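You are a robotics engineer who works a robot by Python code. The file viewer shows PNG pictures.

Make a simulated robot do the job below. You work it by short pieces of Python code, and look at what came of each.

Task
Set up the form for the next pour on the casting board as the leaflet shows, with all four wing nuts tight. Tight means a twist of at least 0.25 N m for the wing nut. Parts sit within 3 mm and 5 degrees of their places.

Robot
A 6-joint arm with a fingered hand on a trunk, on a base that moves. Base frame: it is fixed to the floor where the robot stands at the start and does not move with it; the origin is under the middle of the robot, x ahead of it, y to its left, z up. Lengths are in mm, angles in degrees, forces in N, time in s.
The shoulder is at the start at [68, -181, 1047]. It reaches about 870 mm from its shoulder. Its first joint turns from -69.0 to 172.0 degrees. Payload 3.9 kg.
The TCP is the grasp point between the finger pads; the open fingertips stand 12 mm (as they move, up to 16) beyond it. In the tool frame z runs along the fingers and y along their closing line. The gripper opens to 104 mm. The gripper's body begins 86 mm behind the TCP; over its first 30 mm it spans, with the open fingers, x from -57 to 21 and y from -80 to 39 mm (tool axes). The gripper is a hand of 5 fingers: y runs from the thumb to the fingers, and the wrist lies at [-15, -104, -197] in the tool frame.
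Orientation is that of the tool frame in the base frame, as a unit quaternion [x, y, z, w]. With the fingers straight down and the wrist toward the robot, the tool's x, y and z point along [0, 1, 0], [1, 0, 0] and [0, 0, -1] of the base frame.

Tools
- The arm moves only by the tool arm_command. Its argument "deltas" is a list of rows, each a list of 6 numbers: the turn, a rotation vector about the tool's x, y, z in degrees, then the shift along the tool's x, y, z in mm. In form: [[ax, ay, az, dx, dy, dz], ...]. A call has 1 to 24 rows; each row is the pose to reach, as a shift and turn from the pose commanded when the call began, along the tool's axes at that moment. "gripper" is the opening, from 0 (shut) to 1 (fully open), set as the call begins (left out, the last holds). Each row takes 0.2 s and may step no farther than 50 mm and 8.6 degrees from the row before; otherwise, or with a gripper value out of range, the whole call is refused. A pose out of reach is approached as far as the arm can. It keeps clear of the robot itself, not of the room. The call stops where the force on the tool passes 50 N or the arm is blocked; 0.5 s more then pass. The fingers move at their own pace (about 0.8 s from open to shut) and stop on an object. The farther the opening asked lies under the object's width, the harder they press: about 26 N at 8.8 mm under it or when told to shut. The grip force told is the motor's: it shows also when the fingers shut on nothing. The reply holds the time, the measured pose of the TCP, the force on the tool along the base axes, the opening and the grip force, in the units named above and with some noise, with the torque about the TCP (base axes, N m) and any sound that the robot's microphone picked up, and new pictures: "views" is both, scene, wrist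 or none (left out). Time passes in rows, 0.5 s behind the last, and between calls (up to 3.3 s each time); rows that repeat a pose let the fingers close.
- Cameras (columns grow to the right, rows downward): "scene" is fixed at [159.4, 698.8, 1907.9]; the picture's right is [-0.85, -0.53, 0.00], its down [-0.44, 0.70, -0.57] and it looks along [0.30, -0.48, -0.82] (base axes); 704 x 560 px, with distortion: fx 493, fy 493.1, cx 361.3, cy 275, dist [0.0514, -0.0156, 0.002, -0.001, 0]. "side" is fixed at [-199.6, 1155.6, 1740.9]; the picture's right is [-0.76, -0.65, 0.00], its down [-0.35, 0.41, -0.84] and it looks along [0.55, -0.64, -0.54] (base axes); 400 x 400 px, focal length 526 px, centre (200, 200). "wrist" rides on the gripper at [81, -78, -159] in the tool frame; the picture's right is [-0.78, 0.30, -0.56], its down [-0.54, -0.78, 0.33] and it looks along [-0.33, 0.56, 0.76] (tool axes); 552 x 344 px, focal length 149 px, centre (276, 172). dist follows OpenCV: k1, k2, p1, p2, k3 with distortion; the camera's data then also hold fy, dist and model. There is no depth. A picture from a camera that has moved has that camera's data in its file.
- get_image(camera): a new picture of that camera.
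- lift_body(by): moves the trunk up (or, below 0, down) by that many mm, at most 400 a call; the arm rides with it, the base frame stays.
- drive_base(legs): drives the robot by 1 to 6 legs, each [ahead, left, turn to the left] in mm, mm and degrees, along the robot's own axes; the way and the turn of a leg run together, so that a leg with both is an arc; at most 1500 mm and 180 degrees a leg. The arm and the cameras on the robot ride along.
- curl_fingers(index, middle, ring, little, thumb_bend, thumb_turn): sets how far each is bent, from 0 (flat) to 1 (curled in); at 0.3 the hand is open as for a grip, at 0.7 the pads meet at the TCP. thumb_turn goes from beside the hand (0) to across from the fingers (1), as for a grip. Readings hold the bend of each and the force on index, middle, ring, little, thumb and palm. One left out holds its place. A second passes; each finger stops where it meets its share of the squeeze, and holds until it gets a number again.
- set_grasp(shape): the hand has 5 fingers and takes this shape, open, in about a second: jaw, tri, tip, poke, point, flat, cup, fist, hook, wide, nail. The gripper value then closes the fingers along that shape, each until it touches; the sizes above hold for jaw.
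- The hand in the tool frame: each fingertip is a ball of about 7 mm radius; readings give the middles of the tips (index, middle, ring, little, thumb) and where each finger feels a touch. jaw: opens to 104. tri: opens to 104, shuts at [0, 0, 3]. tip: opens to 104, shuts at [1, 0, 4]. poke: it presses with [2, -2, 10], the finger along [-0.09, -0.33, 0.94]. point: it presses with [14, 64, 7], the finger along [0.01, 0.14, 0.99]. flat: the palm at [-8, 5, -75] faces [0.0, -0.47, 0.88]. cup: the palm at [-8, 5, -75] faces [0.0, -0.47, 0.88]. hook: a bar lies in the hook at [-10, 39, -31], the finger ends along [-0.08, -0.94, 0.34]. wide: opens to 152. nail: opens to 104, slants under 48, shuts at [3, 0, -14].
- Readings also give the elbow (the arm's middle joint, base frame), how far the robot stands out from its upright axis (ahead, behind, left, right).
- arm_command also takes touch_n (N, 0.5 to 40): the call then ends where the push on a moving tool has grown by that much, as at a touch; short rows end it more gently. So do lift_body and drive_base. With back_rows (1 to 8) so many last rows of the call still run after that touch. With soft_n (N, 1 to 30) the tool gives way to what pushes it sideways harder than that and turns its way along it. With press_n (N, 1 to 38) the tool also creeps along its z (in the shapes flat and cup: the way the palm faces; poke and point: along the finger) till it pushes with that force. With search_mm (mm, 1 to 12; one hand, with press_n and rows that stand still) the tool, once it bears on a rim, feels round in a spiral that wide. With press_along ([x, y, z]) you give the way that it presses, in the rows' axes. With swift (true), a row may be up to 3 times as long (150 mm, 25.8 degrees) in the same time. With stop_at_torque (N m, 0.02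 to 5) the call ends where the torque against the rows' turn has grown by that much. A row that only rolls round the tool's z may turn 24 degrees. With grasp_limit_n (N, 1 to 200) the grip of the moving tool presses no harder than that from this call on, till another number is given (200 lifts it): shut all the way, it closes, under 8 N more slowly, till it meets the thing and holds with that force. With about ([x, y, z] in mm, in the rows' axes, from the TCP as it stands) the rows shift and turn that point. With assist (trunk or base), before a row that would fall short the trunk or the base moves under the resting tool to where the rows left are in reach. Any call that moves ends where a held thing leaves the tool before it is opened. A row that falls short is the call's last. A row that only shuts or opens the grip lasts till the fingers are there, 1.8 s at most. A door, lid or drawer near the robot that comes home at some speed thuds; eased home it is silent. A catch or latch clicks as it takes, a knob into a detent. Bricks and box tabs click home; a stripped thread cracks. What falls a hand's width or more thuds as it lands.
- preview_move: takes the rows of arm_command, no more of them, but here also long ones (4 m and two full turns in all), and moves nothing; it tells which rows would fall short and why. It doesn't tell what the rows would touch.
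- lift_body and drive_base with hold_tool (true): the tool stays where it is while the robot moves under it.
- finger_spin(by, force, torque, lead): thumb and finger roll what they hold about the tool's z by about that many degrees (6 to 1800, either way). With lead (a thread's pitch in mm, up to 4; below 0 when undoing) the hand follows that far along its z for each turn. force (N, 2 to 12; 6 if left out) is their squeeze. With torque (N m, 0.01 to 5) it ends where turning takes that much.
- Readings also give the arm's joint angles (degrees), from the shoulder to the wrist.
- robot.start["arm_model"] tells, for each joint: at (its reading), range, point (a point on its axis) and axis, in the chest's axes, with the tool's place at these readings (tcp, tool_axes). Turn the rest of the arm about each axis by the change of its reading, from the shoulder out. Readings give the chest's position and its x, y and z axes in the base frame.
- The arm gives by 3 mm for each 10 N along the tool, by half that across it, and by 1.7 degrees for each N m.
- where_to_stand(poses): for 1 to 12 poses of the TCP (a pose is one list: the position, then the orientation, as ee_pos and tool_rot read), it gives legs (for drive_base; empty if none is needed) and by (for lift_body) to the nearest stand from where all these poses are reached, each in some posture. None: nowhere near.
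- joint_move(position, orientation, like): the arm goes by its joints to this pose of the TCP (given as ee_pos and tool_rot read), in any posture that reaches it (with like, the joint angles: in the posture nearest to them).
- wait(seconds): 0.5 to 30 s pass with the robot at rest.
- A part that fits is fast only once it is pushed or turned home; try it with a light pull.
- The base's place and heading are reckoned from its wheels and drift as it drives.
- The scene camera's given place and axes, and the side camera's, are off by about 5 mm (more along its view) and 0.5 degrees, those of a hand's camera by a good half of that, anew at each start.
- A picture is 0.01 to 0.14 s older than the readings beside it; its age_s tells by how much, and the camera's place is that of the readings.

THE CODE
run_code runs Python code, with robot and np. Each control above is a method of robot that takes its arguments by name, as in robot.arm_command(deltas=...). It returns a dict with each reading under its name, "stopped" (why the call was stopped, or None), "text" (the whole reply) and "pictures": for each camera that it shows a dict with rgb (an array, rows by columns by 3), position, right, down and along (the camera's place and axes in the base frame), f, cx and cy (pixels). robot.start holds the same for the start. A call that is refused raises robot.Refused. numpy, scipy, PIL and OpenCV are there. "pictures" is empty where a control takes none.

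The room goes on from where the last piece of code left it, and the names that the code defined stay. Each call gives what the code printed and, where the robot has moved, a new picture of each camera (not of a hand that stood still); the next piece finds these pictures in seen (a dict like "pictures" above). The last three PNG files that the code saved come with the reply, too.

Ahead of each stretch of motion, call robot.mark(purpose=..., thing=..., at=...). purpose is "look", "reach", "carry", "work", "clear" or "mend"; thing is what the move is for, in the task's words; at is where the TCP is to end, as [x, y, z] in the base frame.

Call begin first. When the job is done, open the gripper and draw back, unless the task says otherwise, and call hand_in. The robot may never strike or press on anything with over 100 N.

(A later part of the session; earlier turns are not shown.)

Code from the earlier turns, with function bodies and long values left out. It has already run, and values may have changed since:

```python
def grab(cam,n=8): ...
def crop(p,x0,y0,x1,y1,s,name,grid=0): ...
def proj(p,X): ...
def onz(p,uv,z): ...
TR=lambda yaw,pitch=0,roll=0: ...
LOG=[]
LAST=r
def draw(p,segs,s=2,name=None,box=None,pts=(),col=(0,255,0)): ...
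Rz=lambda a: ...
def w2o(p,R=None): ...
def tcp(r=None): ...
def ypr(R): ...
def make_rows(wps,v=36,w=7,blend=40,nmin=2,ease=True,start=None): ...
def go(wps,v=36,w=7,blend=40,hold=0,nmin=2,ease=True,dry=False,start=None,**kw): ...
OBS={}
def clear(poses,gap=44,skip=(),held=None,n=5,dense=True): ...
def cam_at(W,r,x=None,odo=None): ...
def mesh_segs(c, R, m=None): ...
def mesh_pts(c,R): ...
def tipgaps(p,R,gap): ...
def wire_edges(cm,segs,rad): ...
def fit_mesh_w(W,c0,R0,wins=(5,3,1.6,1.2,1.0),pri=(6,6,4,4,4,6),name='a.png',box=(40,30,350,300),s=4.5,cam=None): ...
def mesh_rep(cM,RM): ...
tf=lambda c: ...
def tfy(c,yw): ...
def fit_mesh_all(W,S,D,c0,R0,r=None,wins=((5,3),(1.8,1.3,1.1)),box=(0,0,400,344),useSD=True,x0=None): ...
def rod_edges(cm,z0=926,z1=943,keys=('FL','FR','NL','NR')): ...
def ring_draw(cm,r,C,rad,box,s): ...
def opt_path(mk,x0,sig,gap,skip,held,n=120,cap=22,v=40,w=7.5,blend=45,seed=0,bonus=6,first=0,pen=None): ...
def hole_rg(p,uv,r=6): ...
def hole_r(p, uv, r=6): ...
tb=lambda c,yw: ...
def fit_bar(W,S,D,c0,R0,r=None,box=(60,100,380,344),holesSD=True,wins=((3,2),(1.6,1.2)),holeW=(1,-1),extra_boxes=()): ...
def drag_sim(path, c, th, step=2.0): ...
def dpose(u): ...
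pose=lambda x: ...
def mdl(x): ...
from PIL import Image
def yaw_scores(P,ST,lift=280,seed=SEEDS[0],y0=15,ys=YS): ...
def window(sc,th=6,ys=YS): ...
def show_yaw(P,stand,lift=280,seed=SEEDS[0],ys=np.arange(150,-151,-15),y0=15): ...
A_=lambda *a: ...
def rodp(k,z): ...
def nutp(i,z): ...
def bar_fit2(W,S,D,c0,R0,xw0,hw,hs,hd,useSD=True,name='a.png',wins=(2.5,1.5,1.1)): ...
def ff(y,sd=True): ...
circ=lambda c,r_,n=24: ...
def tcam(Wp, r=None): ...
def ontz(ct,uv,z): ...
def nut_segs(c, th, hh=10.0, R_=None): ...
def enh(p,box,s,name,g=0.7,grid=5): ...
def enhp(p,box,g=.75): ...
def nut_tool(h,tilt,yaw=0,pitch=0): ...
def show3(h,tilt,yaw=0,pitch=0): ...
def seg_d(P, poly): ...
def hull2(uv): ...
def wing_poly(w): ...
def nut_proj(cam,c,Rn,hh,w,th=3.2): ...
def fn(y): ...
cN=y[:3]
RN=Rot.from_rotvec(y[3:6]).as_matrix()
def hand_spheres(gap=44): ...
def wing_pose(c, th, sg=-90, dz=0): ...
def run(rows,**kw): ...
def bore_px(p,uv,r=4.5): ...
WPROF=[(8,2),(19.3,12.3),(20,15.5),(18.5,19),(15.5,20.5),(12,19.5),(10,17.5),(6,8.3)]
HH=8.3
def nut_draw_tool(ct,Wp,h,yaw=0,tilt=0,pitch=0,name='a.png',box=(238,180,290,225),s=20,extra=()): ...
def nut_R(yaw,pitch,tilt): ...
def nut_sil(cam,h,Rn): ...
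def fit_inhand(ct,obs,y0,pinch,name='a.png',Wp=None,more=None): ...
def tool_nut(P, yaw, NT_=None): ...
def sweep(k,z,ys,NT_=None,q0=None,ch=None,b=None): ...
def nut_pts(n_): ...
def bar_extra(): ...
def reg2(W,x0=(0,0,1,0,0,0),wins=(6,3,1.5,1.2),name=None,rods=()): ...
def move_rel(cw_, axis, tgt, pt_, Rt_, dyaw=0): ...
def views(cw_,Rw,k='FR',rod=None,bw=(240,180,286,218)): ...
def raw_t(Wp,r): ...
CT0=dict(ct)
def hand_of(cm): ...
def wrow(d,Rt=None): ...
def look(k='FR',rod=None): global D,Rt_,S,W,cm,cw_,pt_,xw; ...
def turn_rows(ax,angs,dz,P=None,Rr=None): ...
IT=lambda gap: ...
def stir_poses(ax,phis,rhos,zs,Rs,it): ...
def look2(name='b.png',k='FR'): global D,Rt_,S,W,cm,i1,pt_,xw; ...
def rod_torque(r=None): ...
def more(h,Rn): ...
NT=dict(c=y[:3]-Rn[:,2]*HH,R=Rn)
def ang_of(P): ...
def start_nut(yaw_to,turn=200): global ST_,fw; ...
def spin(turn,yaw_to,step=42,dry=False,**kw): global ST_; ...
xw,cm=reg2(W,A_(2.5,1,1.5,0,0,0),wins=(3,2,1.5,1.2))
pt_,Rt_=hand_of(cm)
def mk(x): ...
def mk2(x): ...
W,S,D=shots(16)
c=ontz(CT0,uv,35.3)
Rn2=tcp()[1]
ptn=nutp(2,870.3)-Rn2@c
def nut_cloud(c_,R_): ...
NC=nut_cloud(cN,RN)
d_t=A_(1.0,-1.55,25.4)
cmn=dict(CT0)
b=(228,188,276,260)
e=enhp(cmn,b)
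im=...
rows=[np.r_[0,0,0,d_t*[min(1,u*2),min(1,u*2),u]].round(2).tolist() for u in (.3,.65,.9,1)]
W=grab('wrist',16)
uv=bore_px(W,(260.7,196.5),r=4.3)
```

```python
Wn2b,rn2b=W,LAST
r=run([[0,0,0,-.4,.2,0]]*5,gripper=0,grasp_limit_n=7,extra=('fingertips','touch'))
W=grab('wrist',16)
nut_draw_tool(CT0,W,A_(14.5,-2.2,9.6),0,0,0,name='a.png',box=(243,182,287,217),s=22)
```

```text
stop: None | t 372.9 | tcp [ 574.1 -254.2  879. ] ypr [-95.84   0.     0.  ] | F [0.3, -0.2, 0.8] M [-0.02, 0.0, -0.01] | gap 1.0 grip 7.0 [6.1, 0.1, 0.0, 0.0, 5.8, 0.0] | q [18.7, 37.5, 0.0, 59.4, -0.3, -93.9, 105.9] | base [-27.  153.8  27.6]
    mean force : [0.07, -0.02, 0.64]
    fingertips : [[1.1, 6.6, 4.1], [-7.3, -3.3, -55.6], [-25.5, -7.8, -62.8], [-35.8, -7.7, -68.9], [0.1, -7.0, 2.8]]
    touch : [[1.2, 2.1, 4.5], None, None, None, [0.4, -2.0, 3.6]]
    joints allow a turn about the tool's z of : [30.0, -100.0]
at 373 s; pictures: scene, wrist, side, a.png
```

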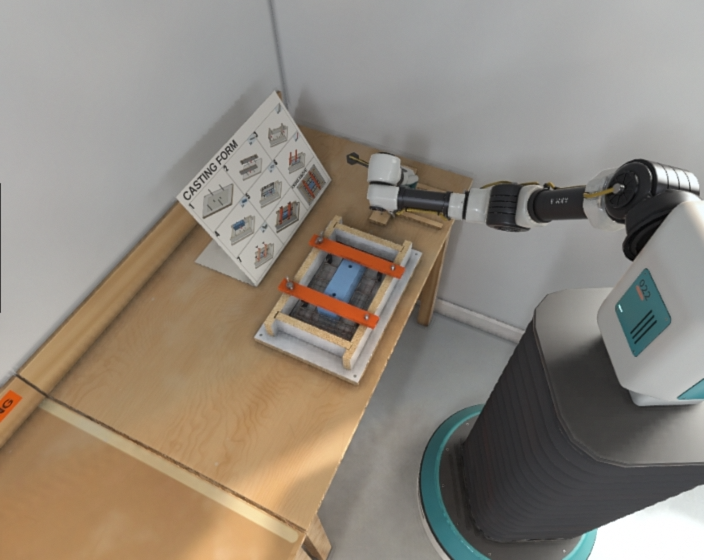

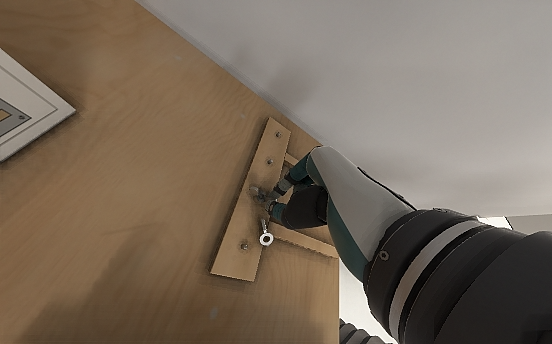

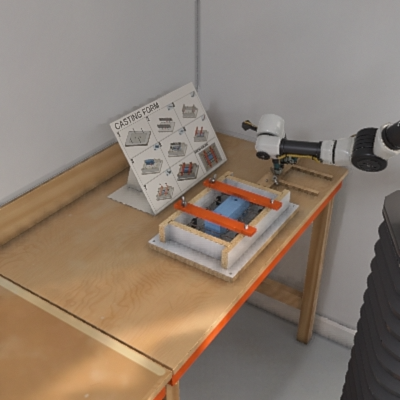

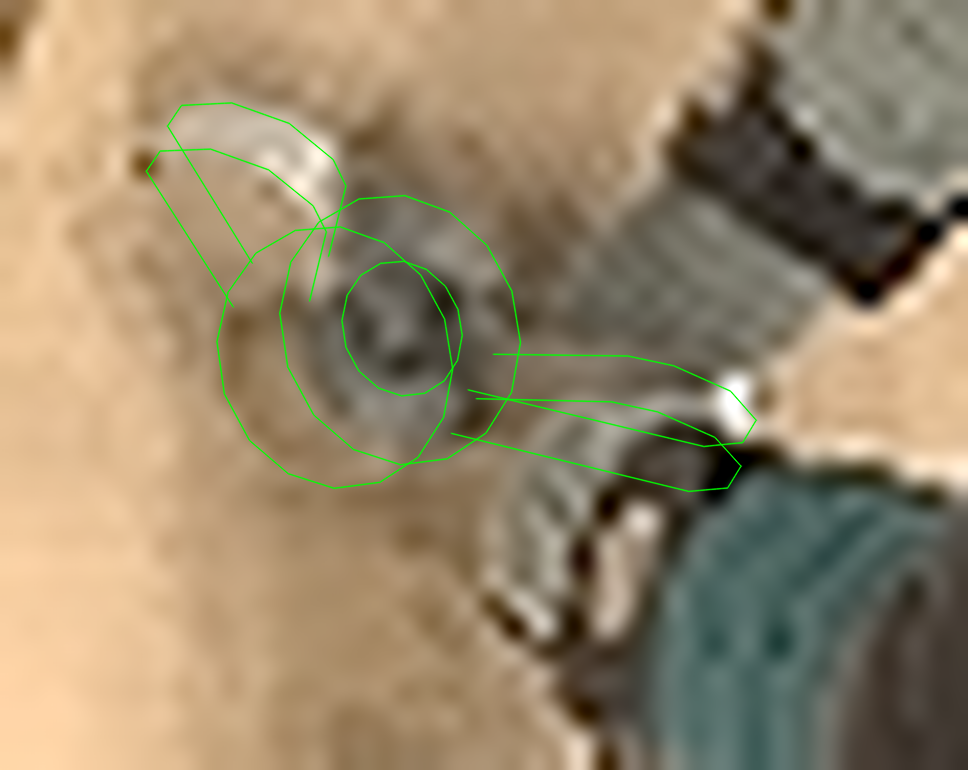

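```python
robot.mark(purpose='carry',thing='wing nut to the near-right rod',at=w2o(rodp('NR',958)).tolist())
r=run([[0,0,0,0,0,-z] for z in (3,8,14,19)],extra=('fingertips','touch'))
W=grab('wrist',20); Wn2c,rn2c=W,LAST
b=(243,182,287,217); e=enhp(W,b)
c_=dict(CT0); c_['rgb']=W['rgb']; c_['f32']=W['f32']
im1=crop(e,*b,20,None,5); im2=nut_draw_tool(CT0,W,A_(14.7,-3.3,11),0,0,0,name=None,box=b,s=20)
Image.fromarray(np.hstack([im1,im2])).save('a.png')
ys=list(range(-60,131,10)); sweep('NR',936,ys)
```

```text
stop: None | t 374.1 | tcp [ 572.4 -255.   898.9] ypr [-95.84   0.     0.  ] | F [0.1, 0.4, -0.4] M [0.02, -0.02, -0.03] | gap 0.6 grip 7.0 [5.7, 0.0, 0.0, 0.0, 5.7, 0.0] | q [17.9, 39.0, 0.0, 63.3, 1.3, -97.2, 105.6] | base [-27.  153.8  27.6]
    fingertips : [[1.1, 6.6, 4.1], [-7.7, -1.9, -59.3], [-26.3, -3.7, -66.0], [-36.9, -4.9, -69.8], [0.1, -7.0, 2.8]]
    touch : [[2.0, 2.0, 4.4], None, None, None, [-0.1, -1.2, 3.5]]
    joints allow a turn about the tool's z of : [30.0, -100.0]
-60 [   5.    5.  110.  -35. -109.   77.] 0.0 [  6.  -2.  63. 101.]
-50 [   2.    7.  113.  -31. -104.   70.] 0.0 [11.  4. 67. 96.]
-40 [  -1.   10.  117.  -25. -100.   64.] 0.0 [15. 12. 70. 92.]
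-30 [ -4.  14. 120. -19. -95.  59.] 0.0 [20. 22. 72. 87.]
-20 [ -7.  19. 122. -11. -91.  55.] 0.0 [22. 33. 74. 83.]
-10 [-10.  26. 124.  -2. -86.  52.] 0.0 [20. 46. 76. 78.]
0 [-14.  33. 125.   7. -79.  49.] 0.0 [19. 62. 77. 71.]
10 [-17.  42. 125.  15. -71.  46.] 0.0 [19. 78. 77. 63.]
20 [-20.  50. 125.  24. -62.  41.] 0.0 [19. 94. 76. 54.]
30 [-22.  57. 123.  33. -54.  34.] 0.0 [ 21. 107.  76.  46.]
40 [-23.  62. 121.  43. -48.  24.] 0.0 [ 23. 114.  76.  40.]
50 [-21.  65. 119.  55. -46.   8.] 0.0 [ 25. 116.  76.  38.]
60 [-16.  64. 116.  68. -49.  -9.] 0.0 [ 28. 116.  76.  41.]
70 [-11.  62. 113.  77. -56. -24.] 0.0 [ 31. 114.  76.  48.]
80 [ -5.  58. 109.  82. -66. -38.] 0.0 [ 35. 108.  76.  58.]
90 [  1.  54. 104.  85. -76. -49.] 0.0 [ 39. 101.  76.  68.]
100 [  7.  50. 100.  85. -86. -58.] 0.0 [29. 94. 74. 78.]
110 [ 12.  46.  97.  84. -96. -67.] 0.0 [19. 87. 72. 88.]
120 [  16.   42.   93.   82. -105.  -75.] 0.0 [10. 80. 68. 97.]
130 [  20.   38.   90.   79. -114.  -83.] 0.0 [  1.  74.  64. 106.]
at 374 s; pictures: scene, wrist, side, a.png
```

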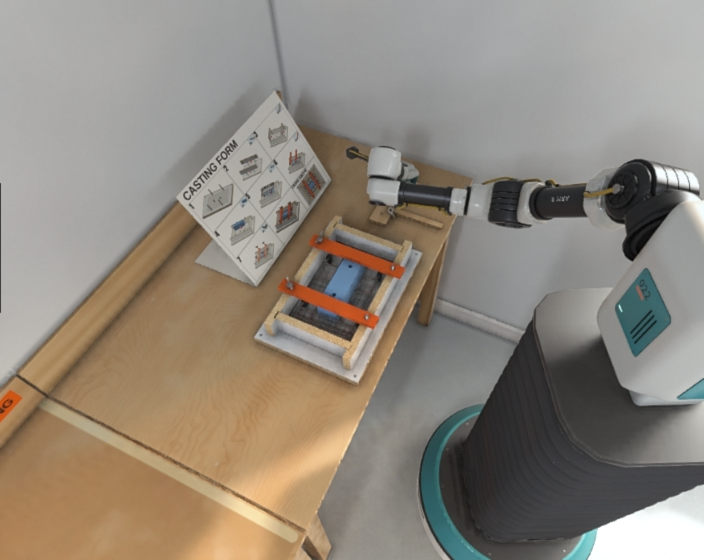

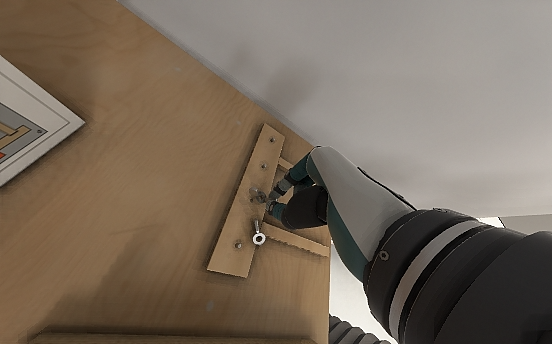

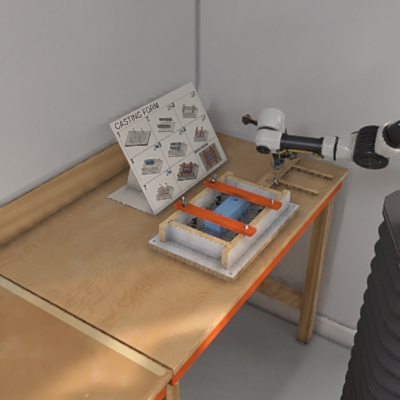

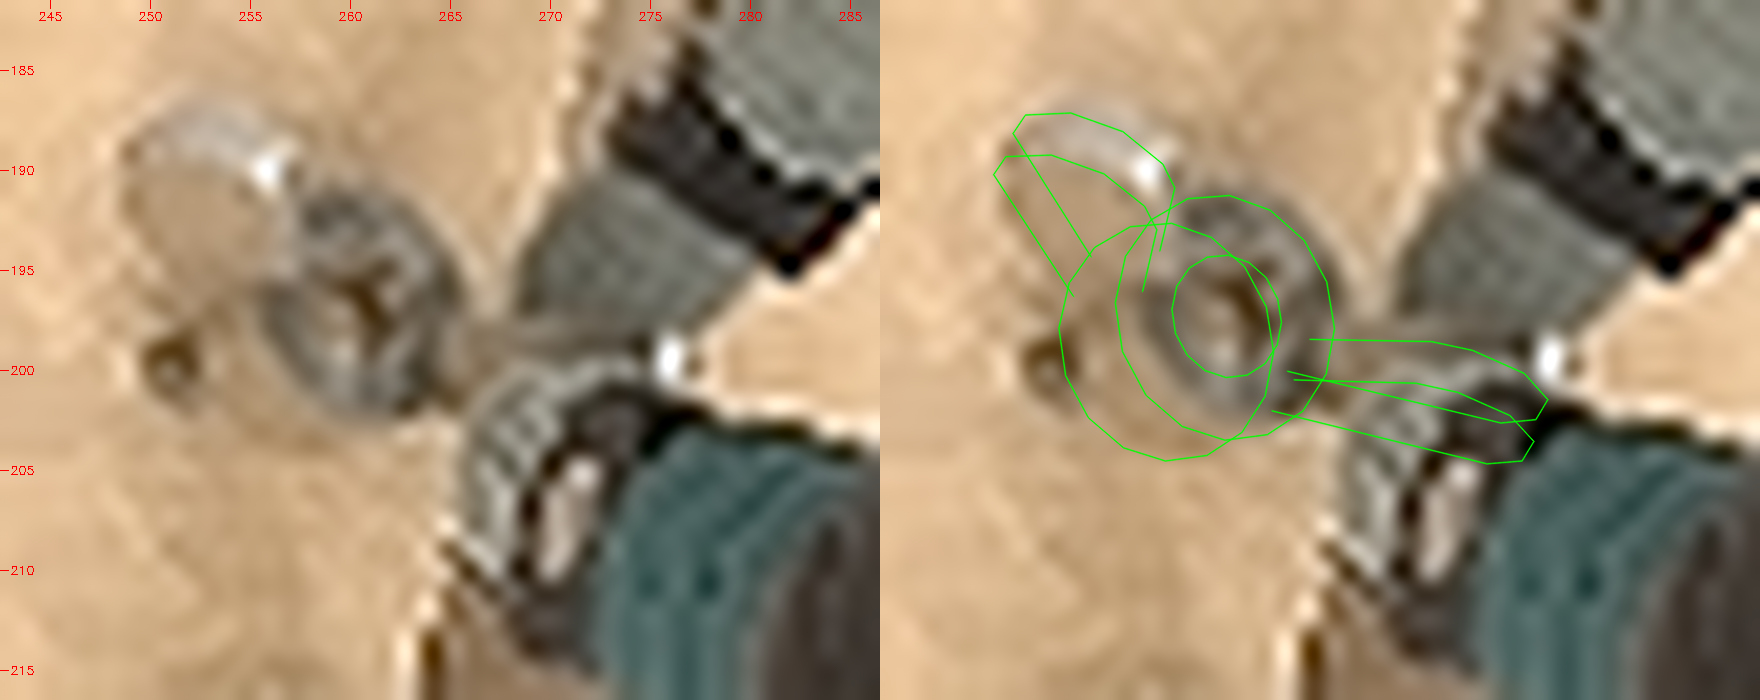

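```python
cv_=lambda L:[(243+x/20-.5,182+y/20-.5) for x,y in L]
obs=dict(top=cv_([(335,183),(400,205),(445,255),(467,320),(425,408),(370,428),(310,398),(268,335),(258,295)]),
 A=cv_([(122,165),(150,125),(205,98),(260,125),(293,175),(128,215),(165,280)]),
 B=cv_([(500,322),(600,325),(670,340),(688,365)]))
y=fit_inhand(CT0,obs,[14.7,-2,11,0,0,0],A_(.8,0,3.8))
print(NT)
```

```text
hub top [13.9 -2.2 11.4] yaw,pitch,tilt [-3.5 -1.7  5.9] sd [0.6 0.6 1.2 1.4 2.2 1.8] res [ 1.   0.4  0.   0.1  0.5  0.1  0.9  1.3  1.1  0.4  0.9  1.1  0.2  1.1  1.6  2.2  0.7  1.8  0.2  0.5 -0.9 -0.5  0.8 -0.1] pinch [-13.5  -0.6  15.6]
{'c': array([14.36, -3.63, 19.63]), 'R': array([[ 1.  , -0.04,  0.04],
       [-0.04, -1.  ,  0.01],
       [ 0.04, -0.01, -1.  ]])}
at 374 s; pictures: a.png
```

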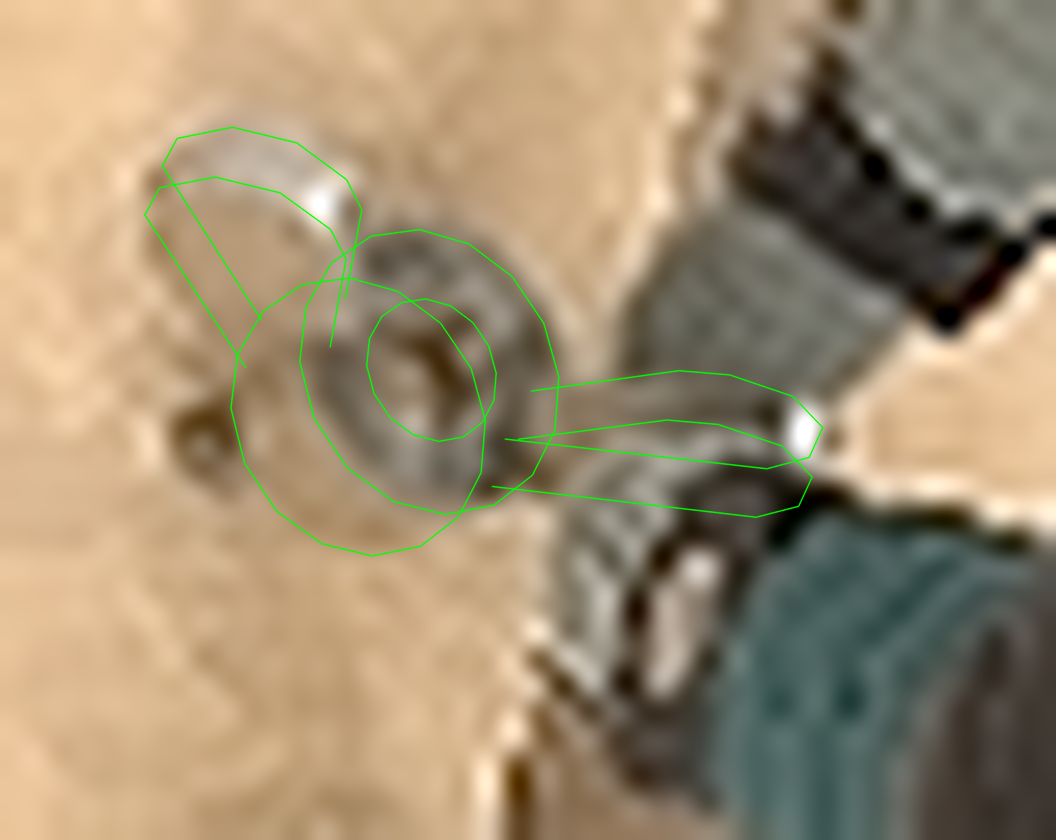

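```python
Rn=nut_R(*y[3:]); NT=dict(c=y[:3]-Rn[:,2]*HH,R=Rn); print(NT)
OBS.pop('n2',None)
YR=10
Pt,Rt=tool_nut(rodp('NR',956)-[2.5,.8,0],YR); print(Pt,ypr(Rt))
held=nut_pts(NT); p0,R0=tcp()
def mk(x): return [(p0+[x[8],x[9],x[10]],Rz(x[11])@R0),(A_(x[0],x[1],x[2]),TR(x[3])),(Pt+[x[4],x[5],x[6]],Rz(x[7])@Rt),(Pt,Rt)]
wps=opt_path(mk,[540,-120,1000,-40,8,-25,30,-10,-5,10,45,10],[15,20,8,8,5,8,6,4,5,6,8,4],1,('rodNR','n1','plank'),held,n=110,cap=18,blend=40,v=34,w=7)
rows,poses=make_rows(wps,34,7,40); clear([tcp()]+poses,1,(),held,n=6)
for p,R in poses: print(p.round(0),ypr(R).round(0))
```

```text
{'c': array([13.62, -3.03, 19.65]), 'R': array([[ 1.  , -0.06,  0.04],
       [-0.06, -0.99,  0.1 ],
       [ 0.03, -0.1 , -0.99]])}
[473.     0.19 975.34] [ 6.72  2.09 -5.82]
[ 540. -120. 1000.  -40.    8.  -25.   30.  -10.   -5.   10.   45.   10.] (np.float64(12.9), (np.float64(22.7), 'bar2'), 17)
  clear: [('n1', 10, [0, -8, 3]), ('rodNR', 10, 'held'), ('plank', 16, 'held'), ('bar2', 23, 'held'), ('table', 28, 'held'), ('wN', 33, 'held')]
[ 571. -251.  915.] [-92.   0.   0.]
[ 567. -241.  939.] [-86.   0.   0.]
[ 563. -226.  952.] [-79.   0.   0.]
[ 559. -208.  960.] [-72.   0.   0.]
[ 555. -190.  969.] [-66.   0.   0.]
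[ 551. -172.  977.] [-59.   0.   0.]
[ 547. -154.  985.] [-53.   0.   0.]
[ 543. -136.  993.] [-46.   0.  -0.]
[ 537. -118.  998.] [-39.   0.  -0.]
[ 528. -101. 1001.] [-33.   1.  -1.]
[ 518.  -84. 1002.] [-26.   1.  -2.]
[ 507.  -67. 1003.] [-20.   2.  -3.]
[ 497.  -50. 1004.] [-13.   2.  -4.]
[ 487.  -33. 1003.] [-7.  2. -5.]
[479. -16. 994.] [ 0.  2. -6.]
[475.  -5. 981.] [ 5.  2. -6.]
[473.   0. 975.] [ 7.  2. -6.]
at 374 s; pictures: none, as the robot has not moved
```

```python
go(wps,v=34,w=7,blend=40)
ROD=rodp('NR',946)+[-.7,-.6,0]
xw=A_(2.5,.8,1.5,0,0,0)
look('NR',ROD)
b=(243,182,287,217); e=enhp(W,b)
im1=crop(e,*b,20,None,5); im2=nut_draw_tool(CT0,W,y[:3],y[3],y[5],y[4],name=None,box=b,s=20)
Image.fromarray(np.hstack([im1,im2])).save('b.png')
```

```text
check: joint margin 13, self 152 mm, room 90 mm, |q6| 68 end q [-22.  45. 130.  10. -68.  53.]
stop: None | t 377.9 | tcp [474.1   0.2 977.2] ypr [ 6.65  2.46 -6.09] | F [0.6, 0.3, -0.7] M [-0.04, -0.01, 0.01] | gap 3.3 grip 7.0 [6.0, 0.1, 0.0, 0.0, 6.0, 0.0] | q [-21.6, 44.7, 0.0, 130.0, 9.5, -68.4, 52.8] | base [-27.  153.8  27.6]
    touch : [[1.8, 2.2, 3.1], None, None, None, [1.0, -1.9, 2.5]]
    joints allow a turn about the tool's z of : [80.0, -10.0]
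reg [ 2.62 -1.64  2.03  0.22  0.06  0.17]
hand [476.7  -1.3 978.8] nut bottom (if rigid) [474.1  13.  959.6] axis [-0.   -0.01  1.  ]
at 378 s; pictures: scene, wrist, side, a.png, b.png
```

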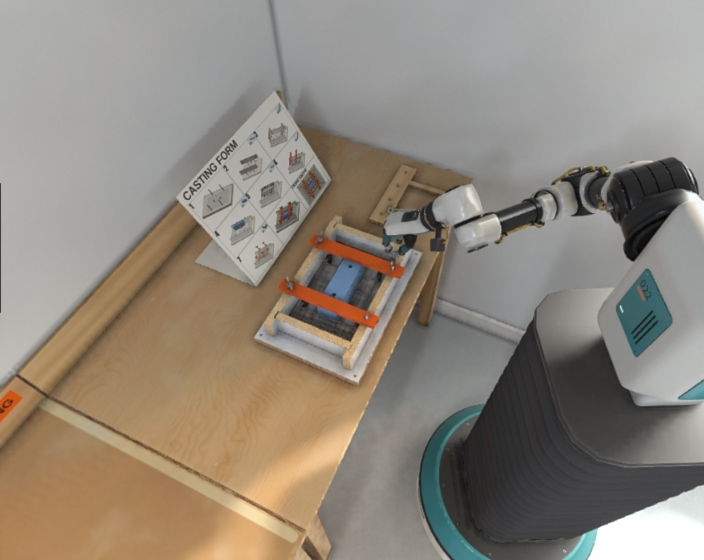

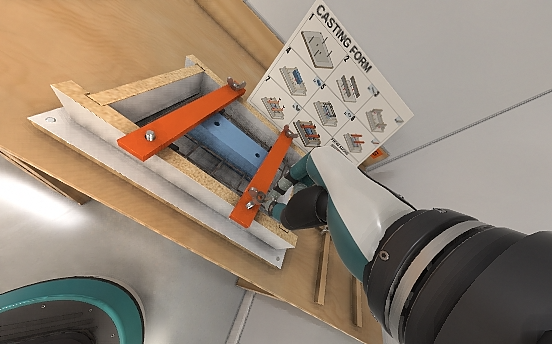

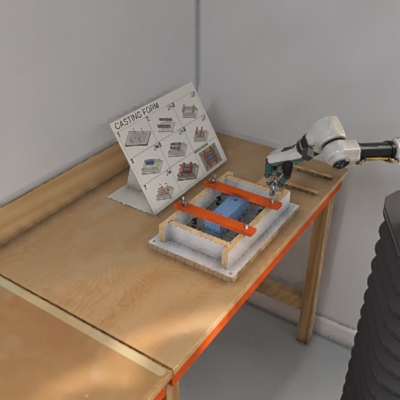

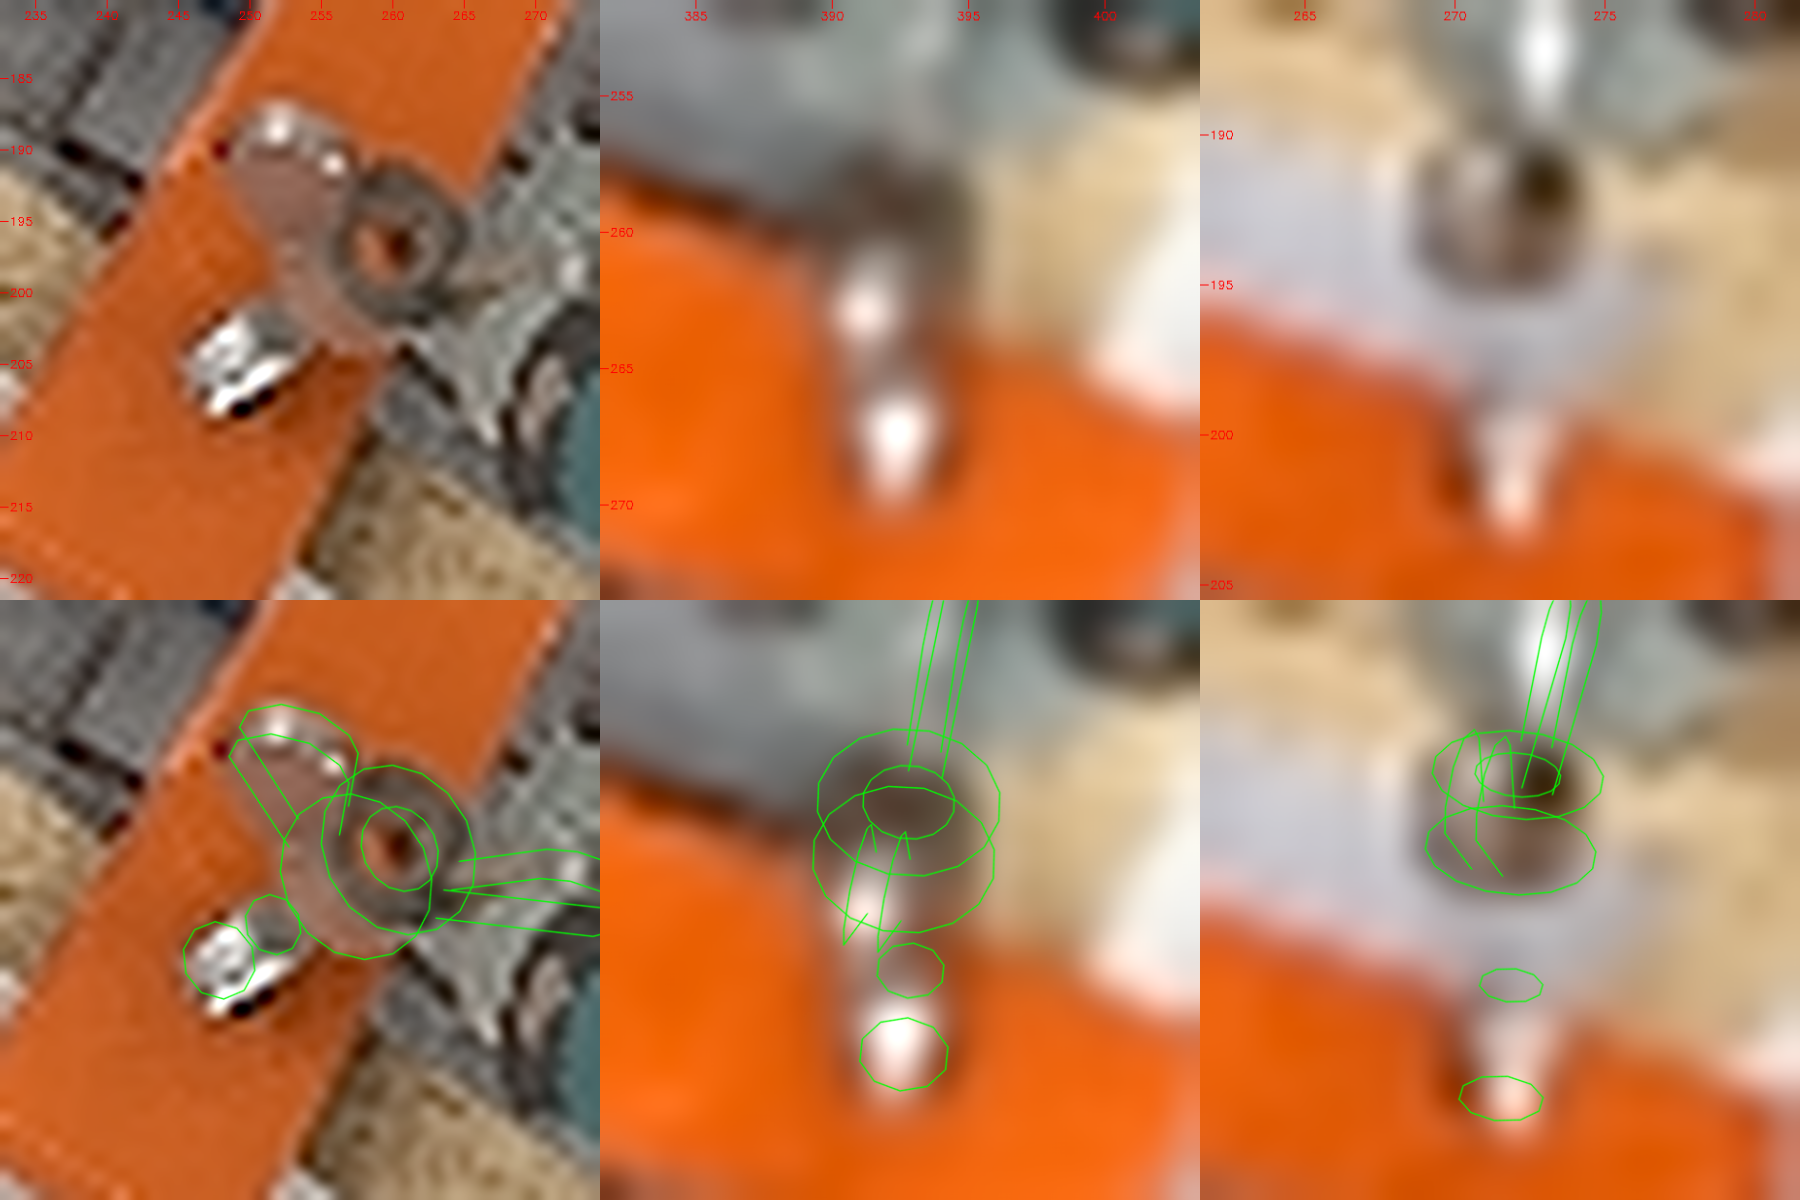

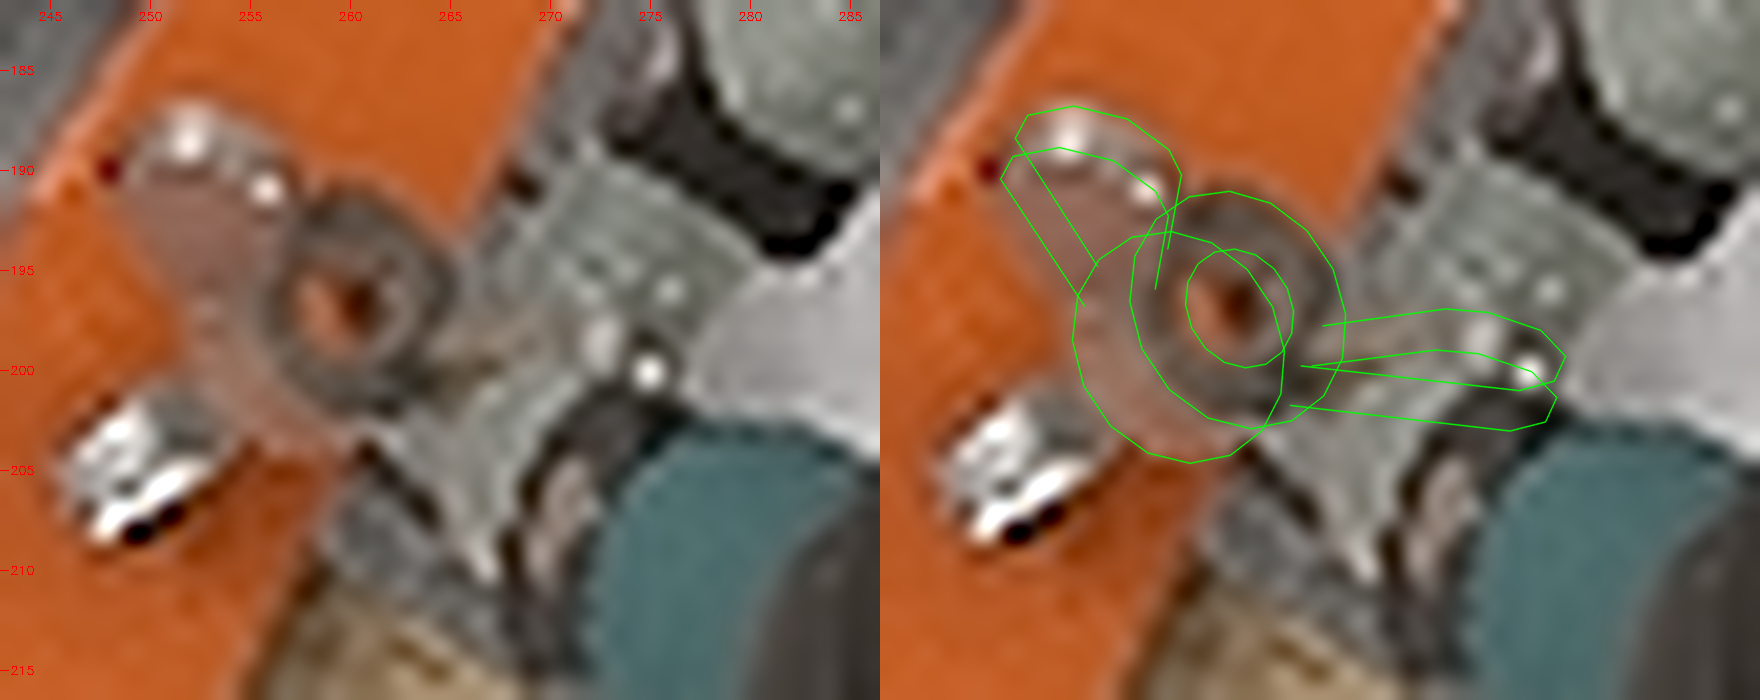

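```python
obs=dict(top=cv_([(350,185),(410,215),(445,260),(455,300),(400,410),(355,415),(305,390),(272,340),(263,295)]),
 A=cv_([(125,165),(150,120),(195,103),(250,128),(295,180),(115,205),(150,260),(178,298)]),
 hub=cv_([(178,320),(195,375),(240,425),(290,455),(330,455)]),
 B=cv_([(480,325),(560,310),(640,335),(678,370)]))
def more(h,Rn):
    cw=pt_+Rt_@(h-Rn[:,2]*HH/2)
    return [(proj(D,cw)[0][0]-(proj(D,pt_+Rt_@(NT['c']+NT['R'][:,2]*HH/2))[0][0]-.45))/.25]
y2=fit_inhand(CT0,obs,y,A_(1.2,0,3.0),more=more)
Rn=nut_R(*y2[3:]); NT2=dict(c=y2[:3]-Rn[:,2]*HH,R=Rn)
print('bottom',pt_+Rt_@NT2['c'],'axis',Rt_@Rn[:,2])
b=(240,194,262,214); e=enhp(cm,b); sw=circ(ROD,3,16)+circ(ROD-[0,0,1],4,16)+circ(ROD-[0,0,12.7],4,16)
Image.fromarray(np.hstack([crop(e,*b,36,None,2),draw(e,sw,36,None,box=b)])).save('b.png')
```

```text
hub top [14.2 -1.9 11.9] yaw,pitch,tilt [-5.   0.   4.5] sd [0.5 0.4 1.  1.1 1.7 1.3] res [ 0.3  0.   0.1  0.3  1.   1.2  1.5  2.   2.2  0.2  0.2  1.1  0.1  0.4  1.7  1.9  1.7  1.   0.1  0.8  0.1  0.4  1.4  0.6  1.6  0.3 -0.1 -0.3  1.6  0.   1. ] pinch [-13.1  -0.1  17.3]
bottom [474.5   13.59 959.09] axis [-0.02 -0.04  1.  ]
at 378 s; pictures: a.png, b.png
```

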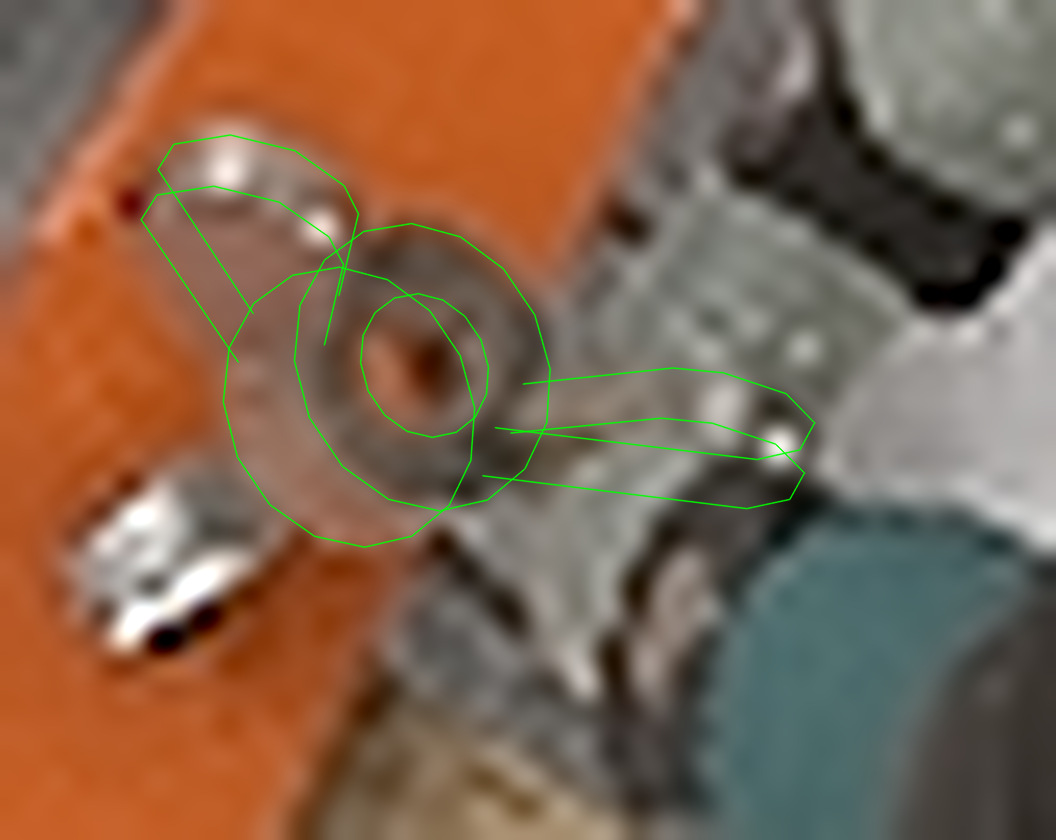

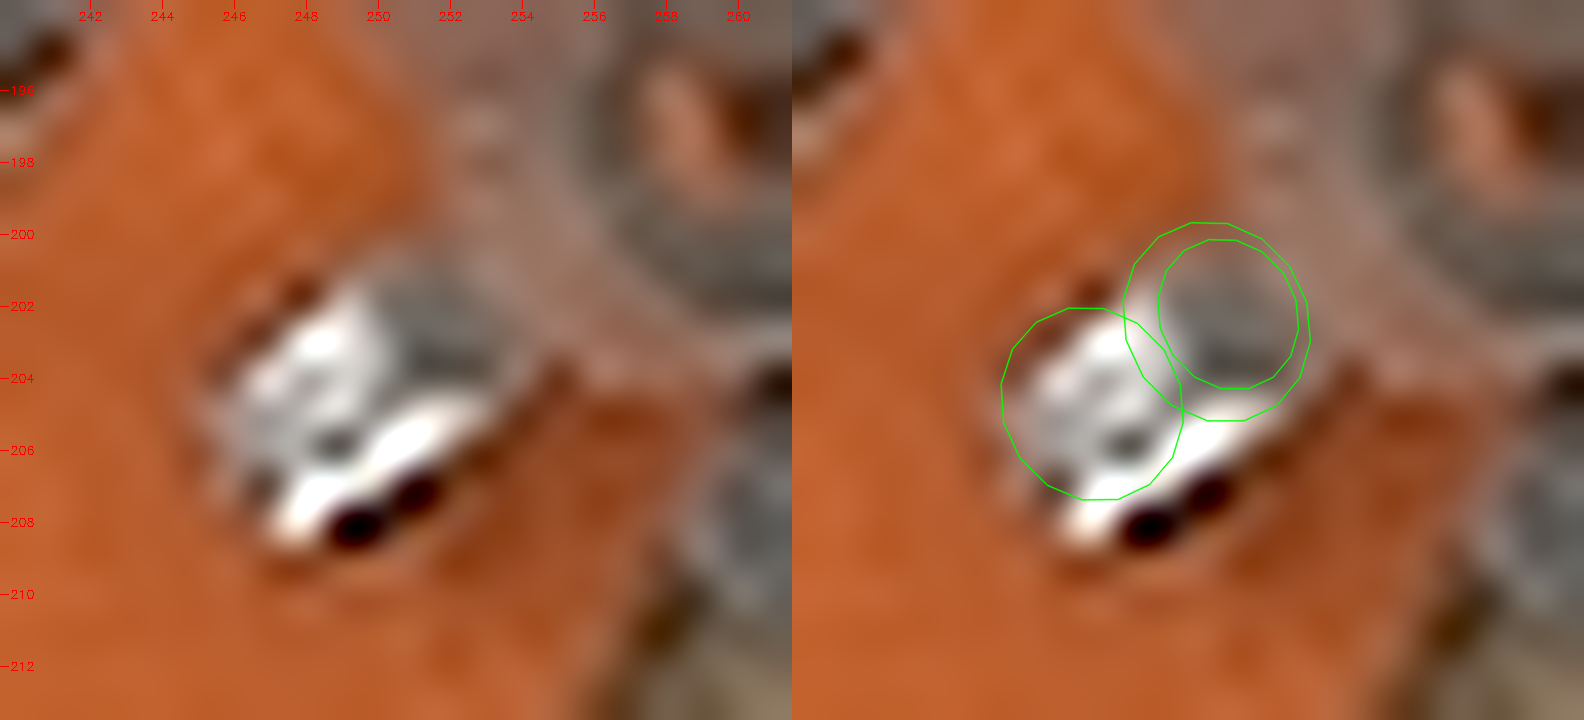

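```python
ROD=onz(cm,(251.62,202.6),946); print(ROD)
NT=NT2; cw_=pt_+Rt_@NT['c']; ax_=Rt_@NT['R'][:,2]; ax_=ax_*[.6,.6,1]; ax_/=np.linalg.norm(ax_)
row=move_rel(cw_,ax_,A_(ROD[0],ROD[1],949.3),pt_,Rt_); print(row.round(2))
run([(row*u).round(3).tolist() for u in (.5,.9,1)])
look('NR',ROD)
```

```text
[471.61  14.25 946.  ]
[ 0.95 -1.28 -0.09  1.03 -3.45  9.21]
stop: None | t 379.7 | tcp [473.4   2.  966.1] ypr [ 6.64  1.01 -5.18] | F [0.3, 0.3, 0.2] M [-0.01, -0.01, 0.05] | gap 3.2 grip 6.7 [6.0, 0.1, 0.0, 0.1, 6.1, 0.0] | q [-19.0, 38.6, 0.0, 128.4, 7.8, -70.9, 46.5] | base [-27.  153.8  27.6]
    touch : [[2.9, 1.3, 2.8], None, None, None, [1.6, -2.6, 3.4]]
    joints allow a turn about the tool's z of : [80.0, -20.0]
reg [ 2.31 -0.99  0.62  0.3   0.03  0.24]
hand [476.    0.8 966.9] nut bottom (if rigid) [473.6  15.1 946.9] axis [-0.01 -0.02  1.  ]
at 380 s; pictures: scene, wrist, side, a.png
```

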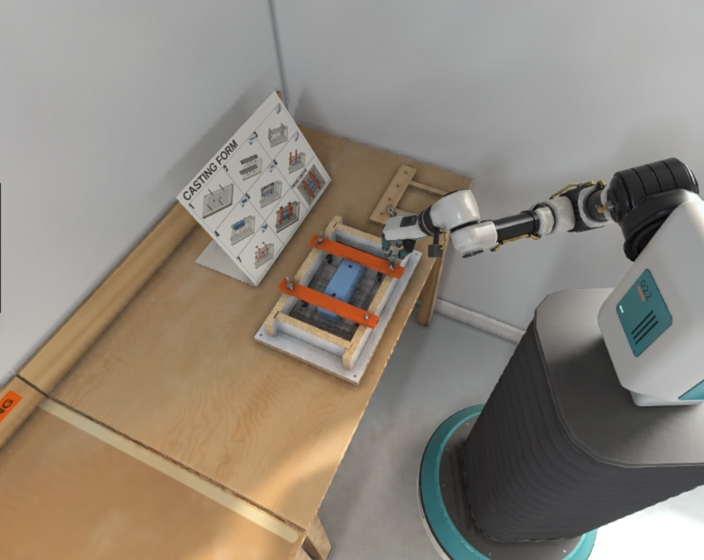

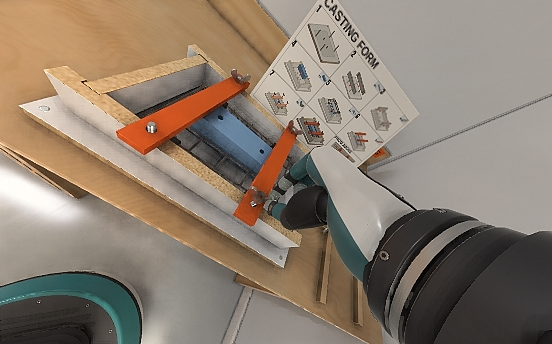

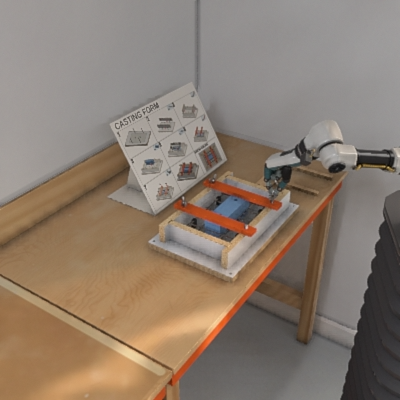

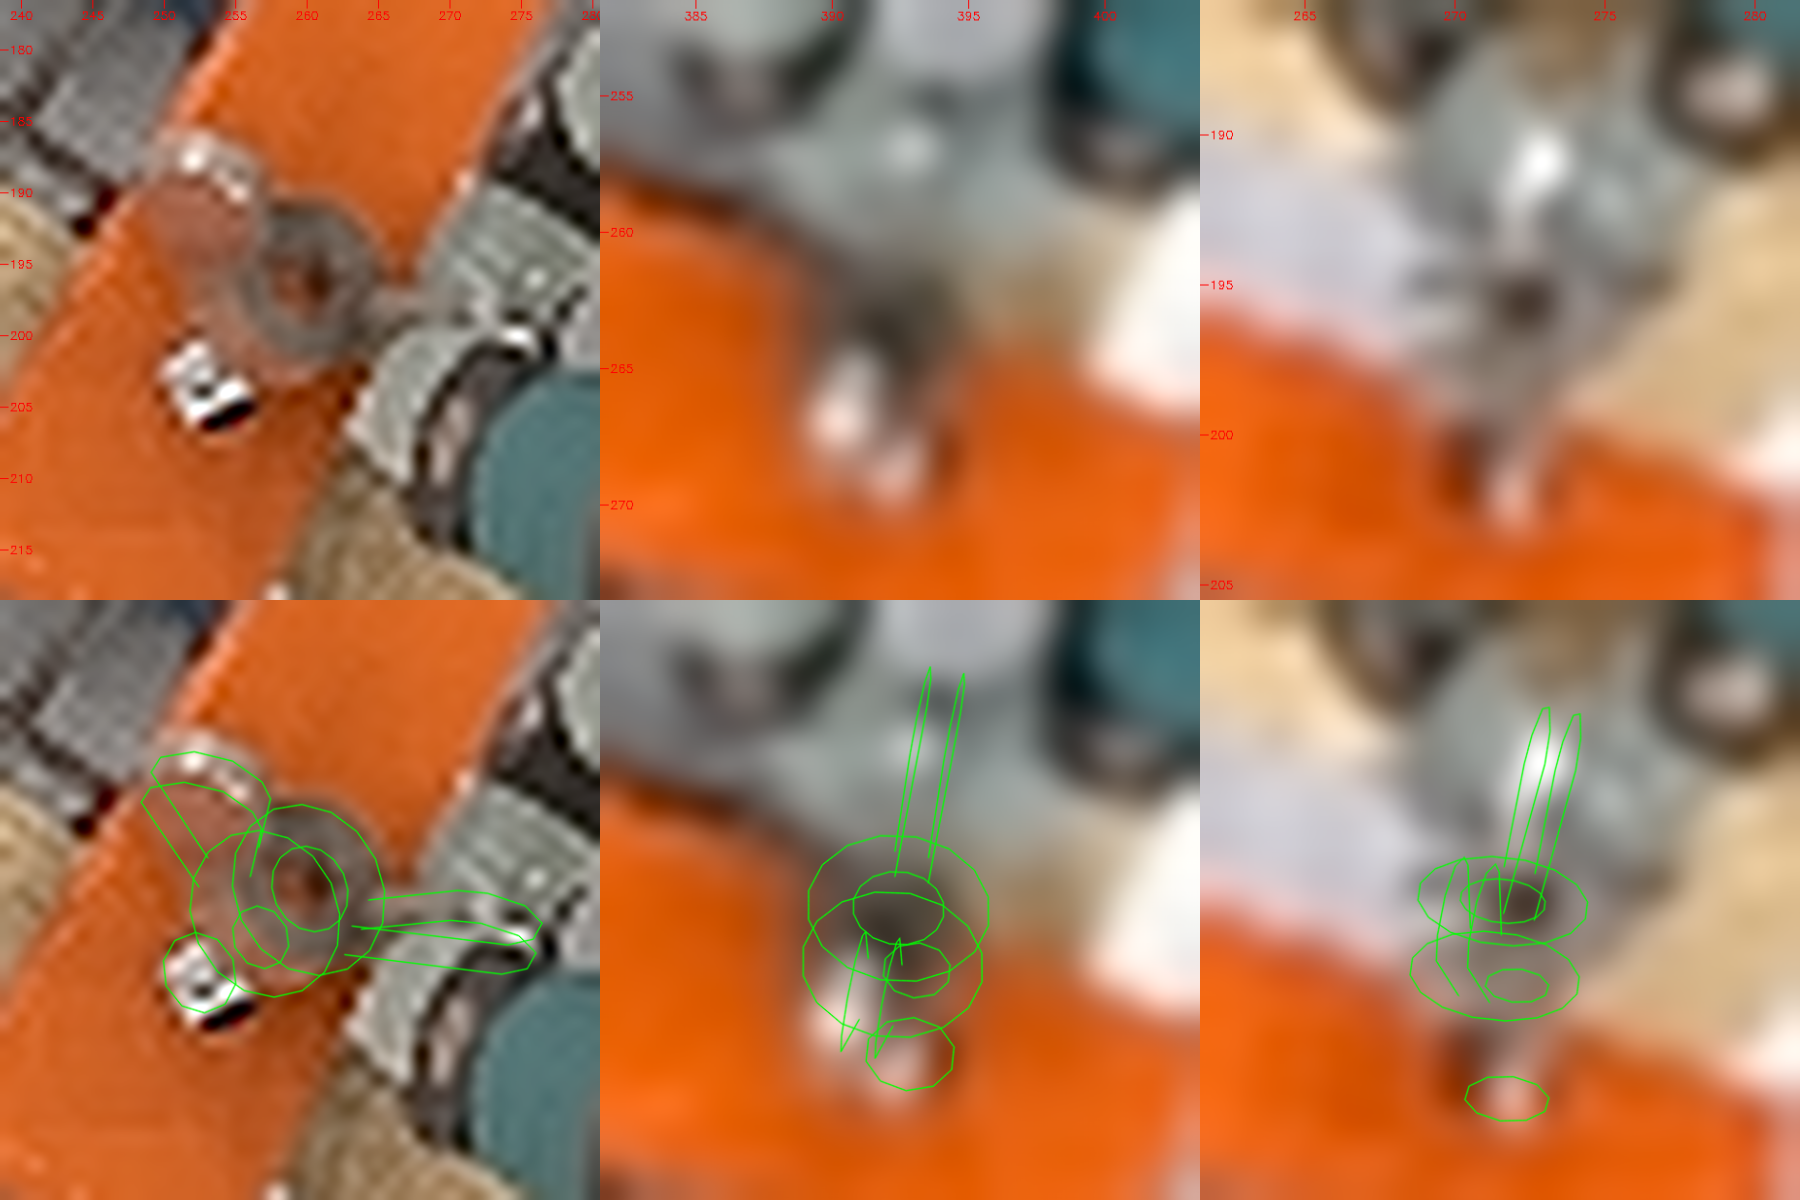

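```python
print(LAST['fingertips'],LOG[-2]['fingertips']); print(LAST['chest position'],LOG[-2]['chest position'],LAST['trunk travel left (down, up)'],LOG[-2]['trunk travel left (down, up)'])
b=(243,182,287,217); e=enhp(W,b)
im1=crop(e,*b,20,None,5); im2=nut_draw_tool(CT0,W,y2[:3]+[0,1.1,0],y2[3],y2[5],y2[4],name=None,box=b,s=20)
Image.fromarray(np.hstack([im1,im2])).save('b.png')
```

```text
[[2.4, 5.9, 3.0], [-7.7, -1.9, -59.3], [-26.3, -3.7, -66.0], [-36.9, -4.9, -69.8], [1.0, -6.9, 1.4]] [[2.4, 5.9, 3.0], [-7.7, -1.9, -59.3], [-26.3, -3.7, -66.0], [-36.9, -4.9, -69.8], [1.0, -6.9, 1.4]]
[-69.3, 128.0, 1340.1] [-69.1, 127.7, 1340.1] [-443.0, 15.0] [-443.0, 15.0]
at 380 s; pictures: b.png
```

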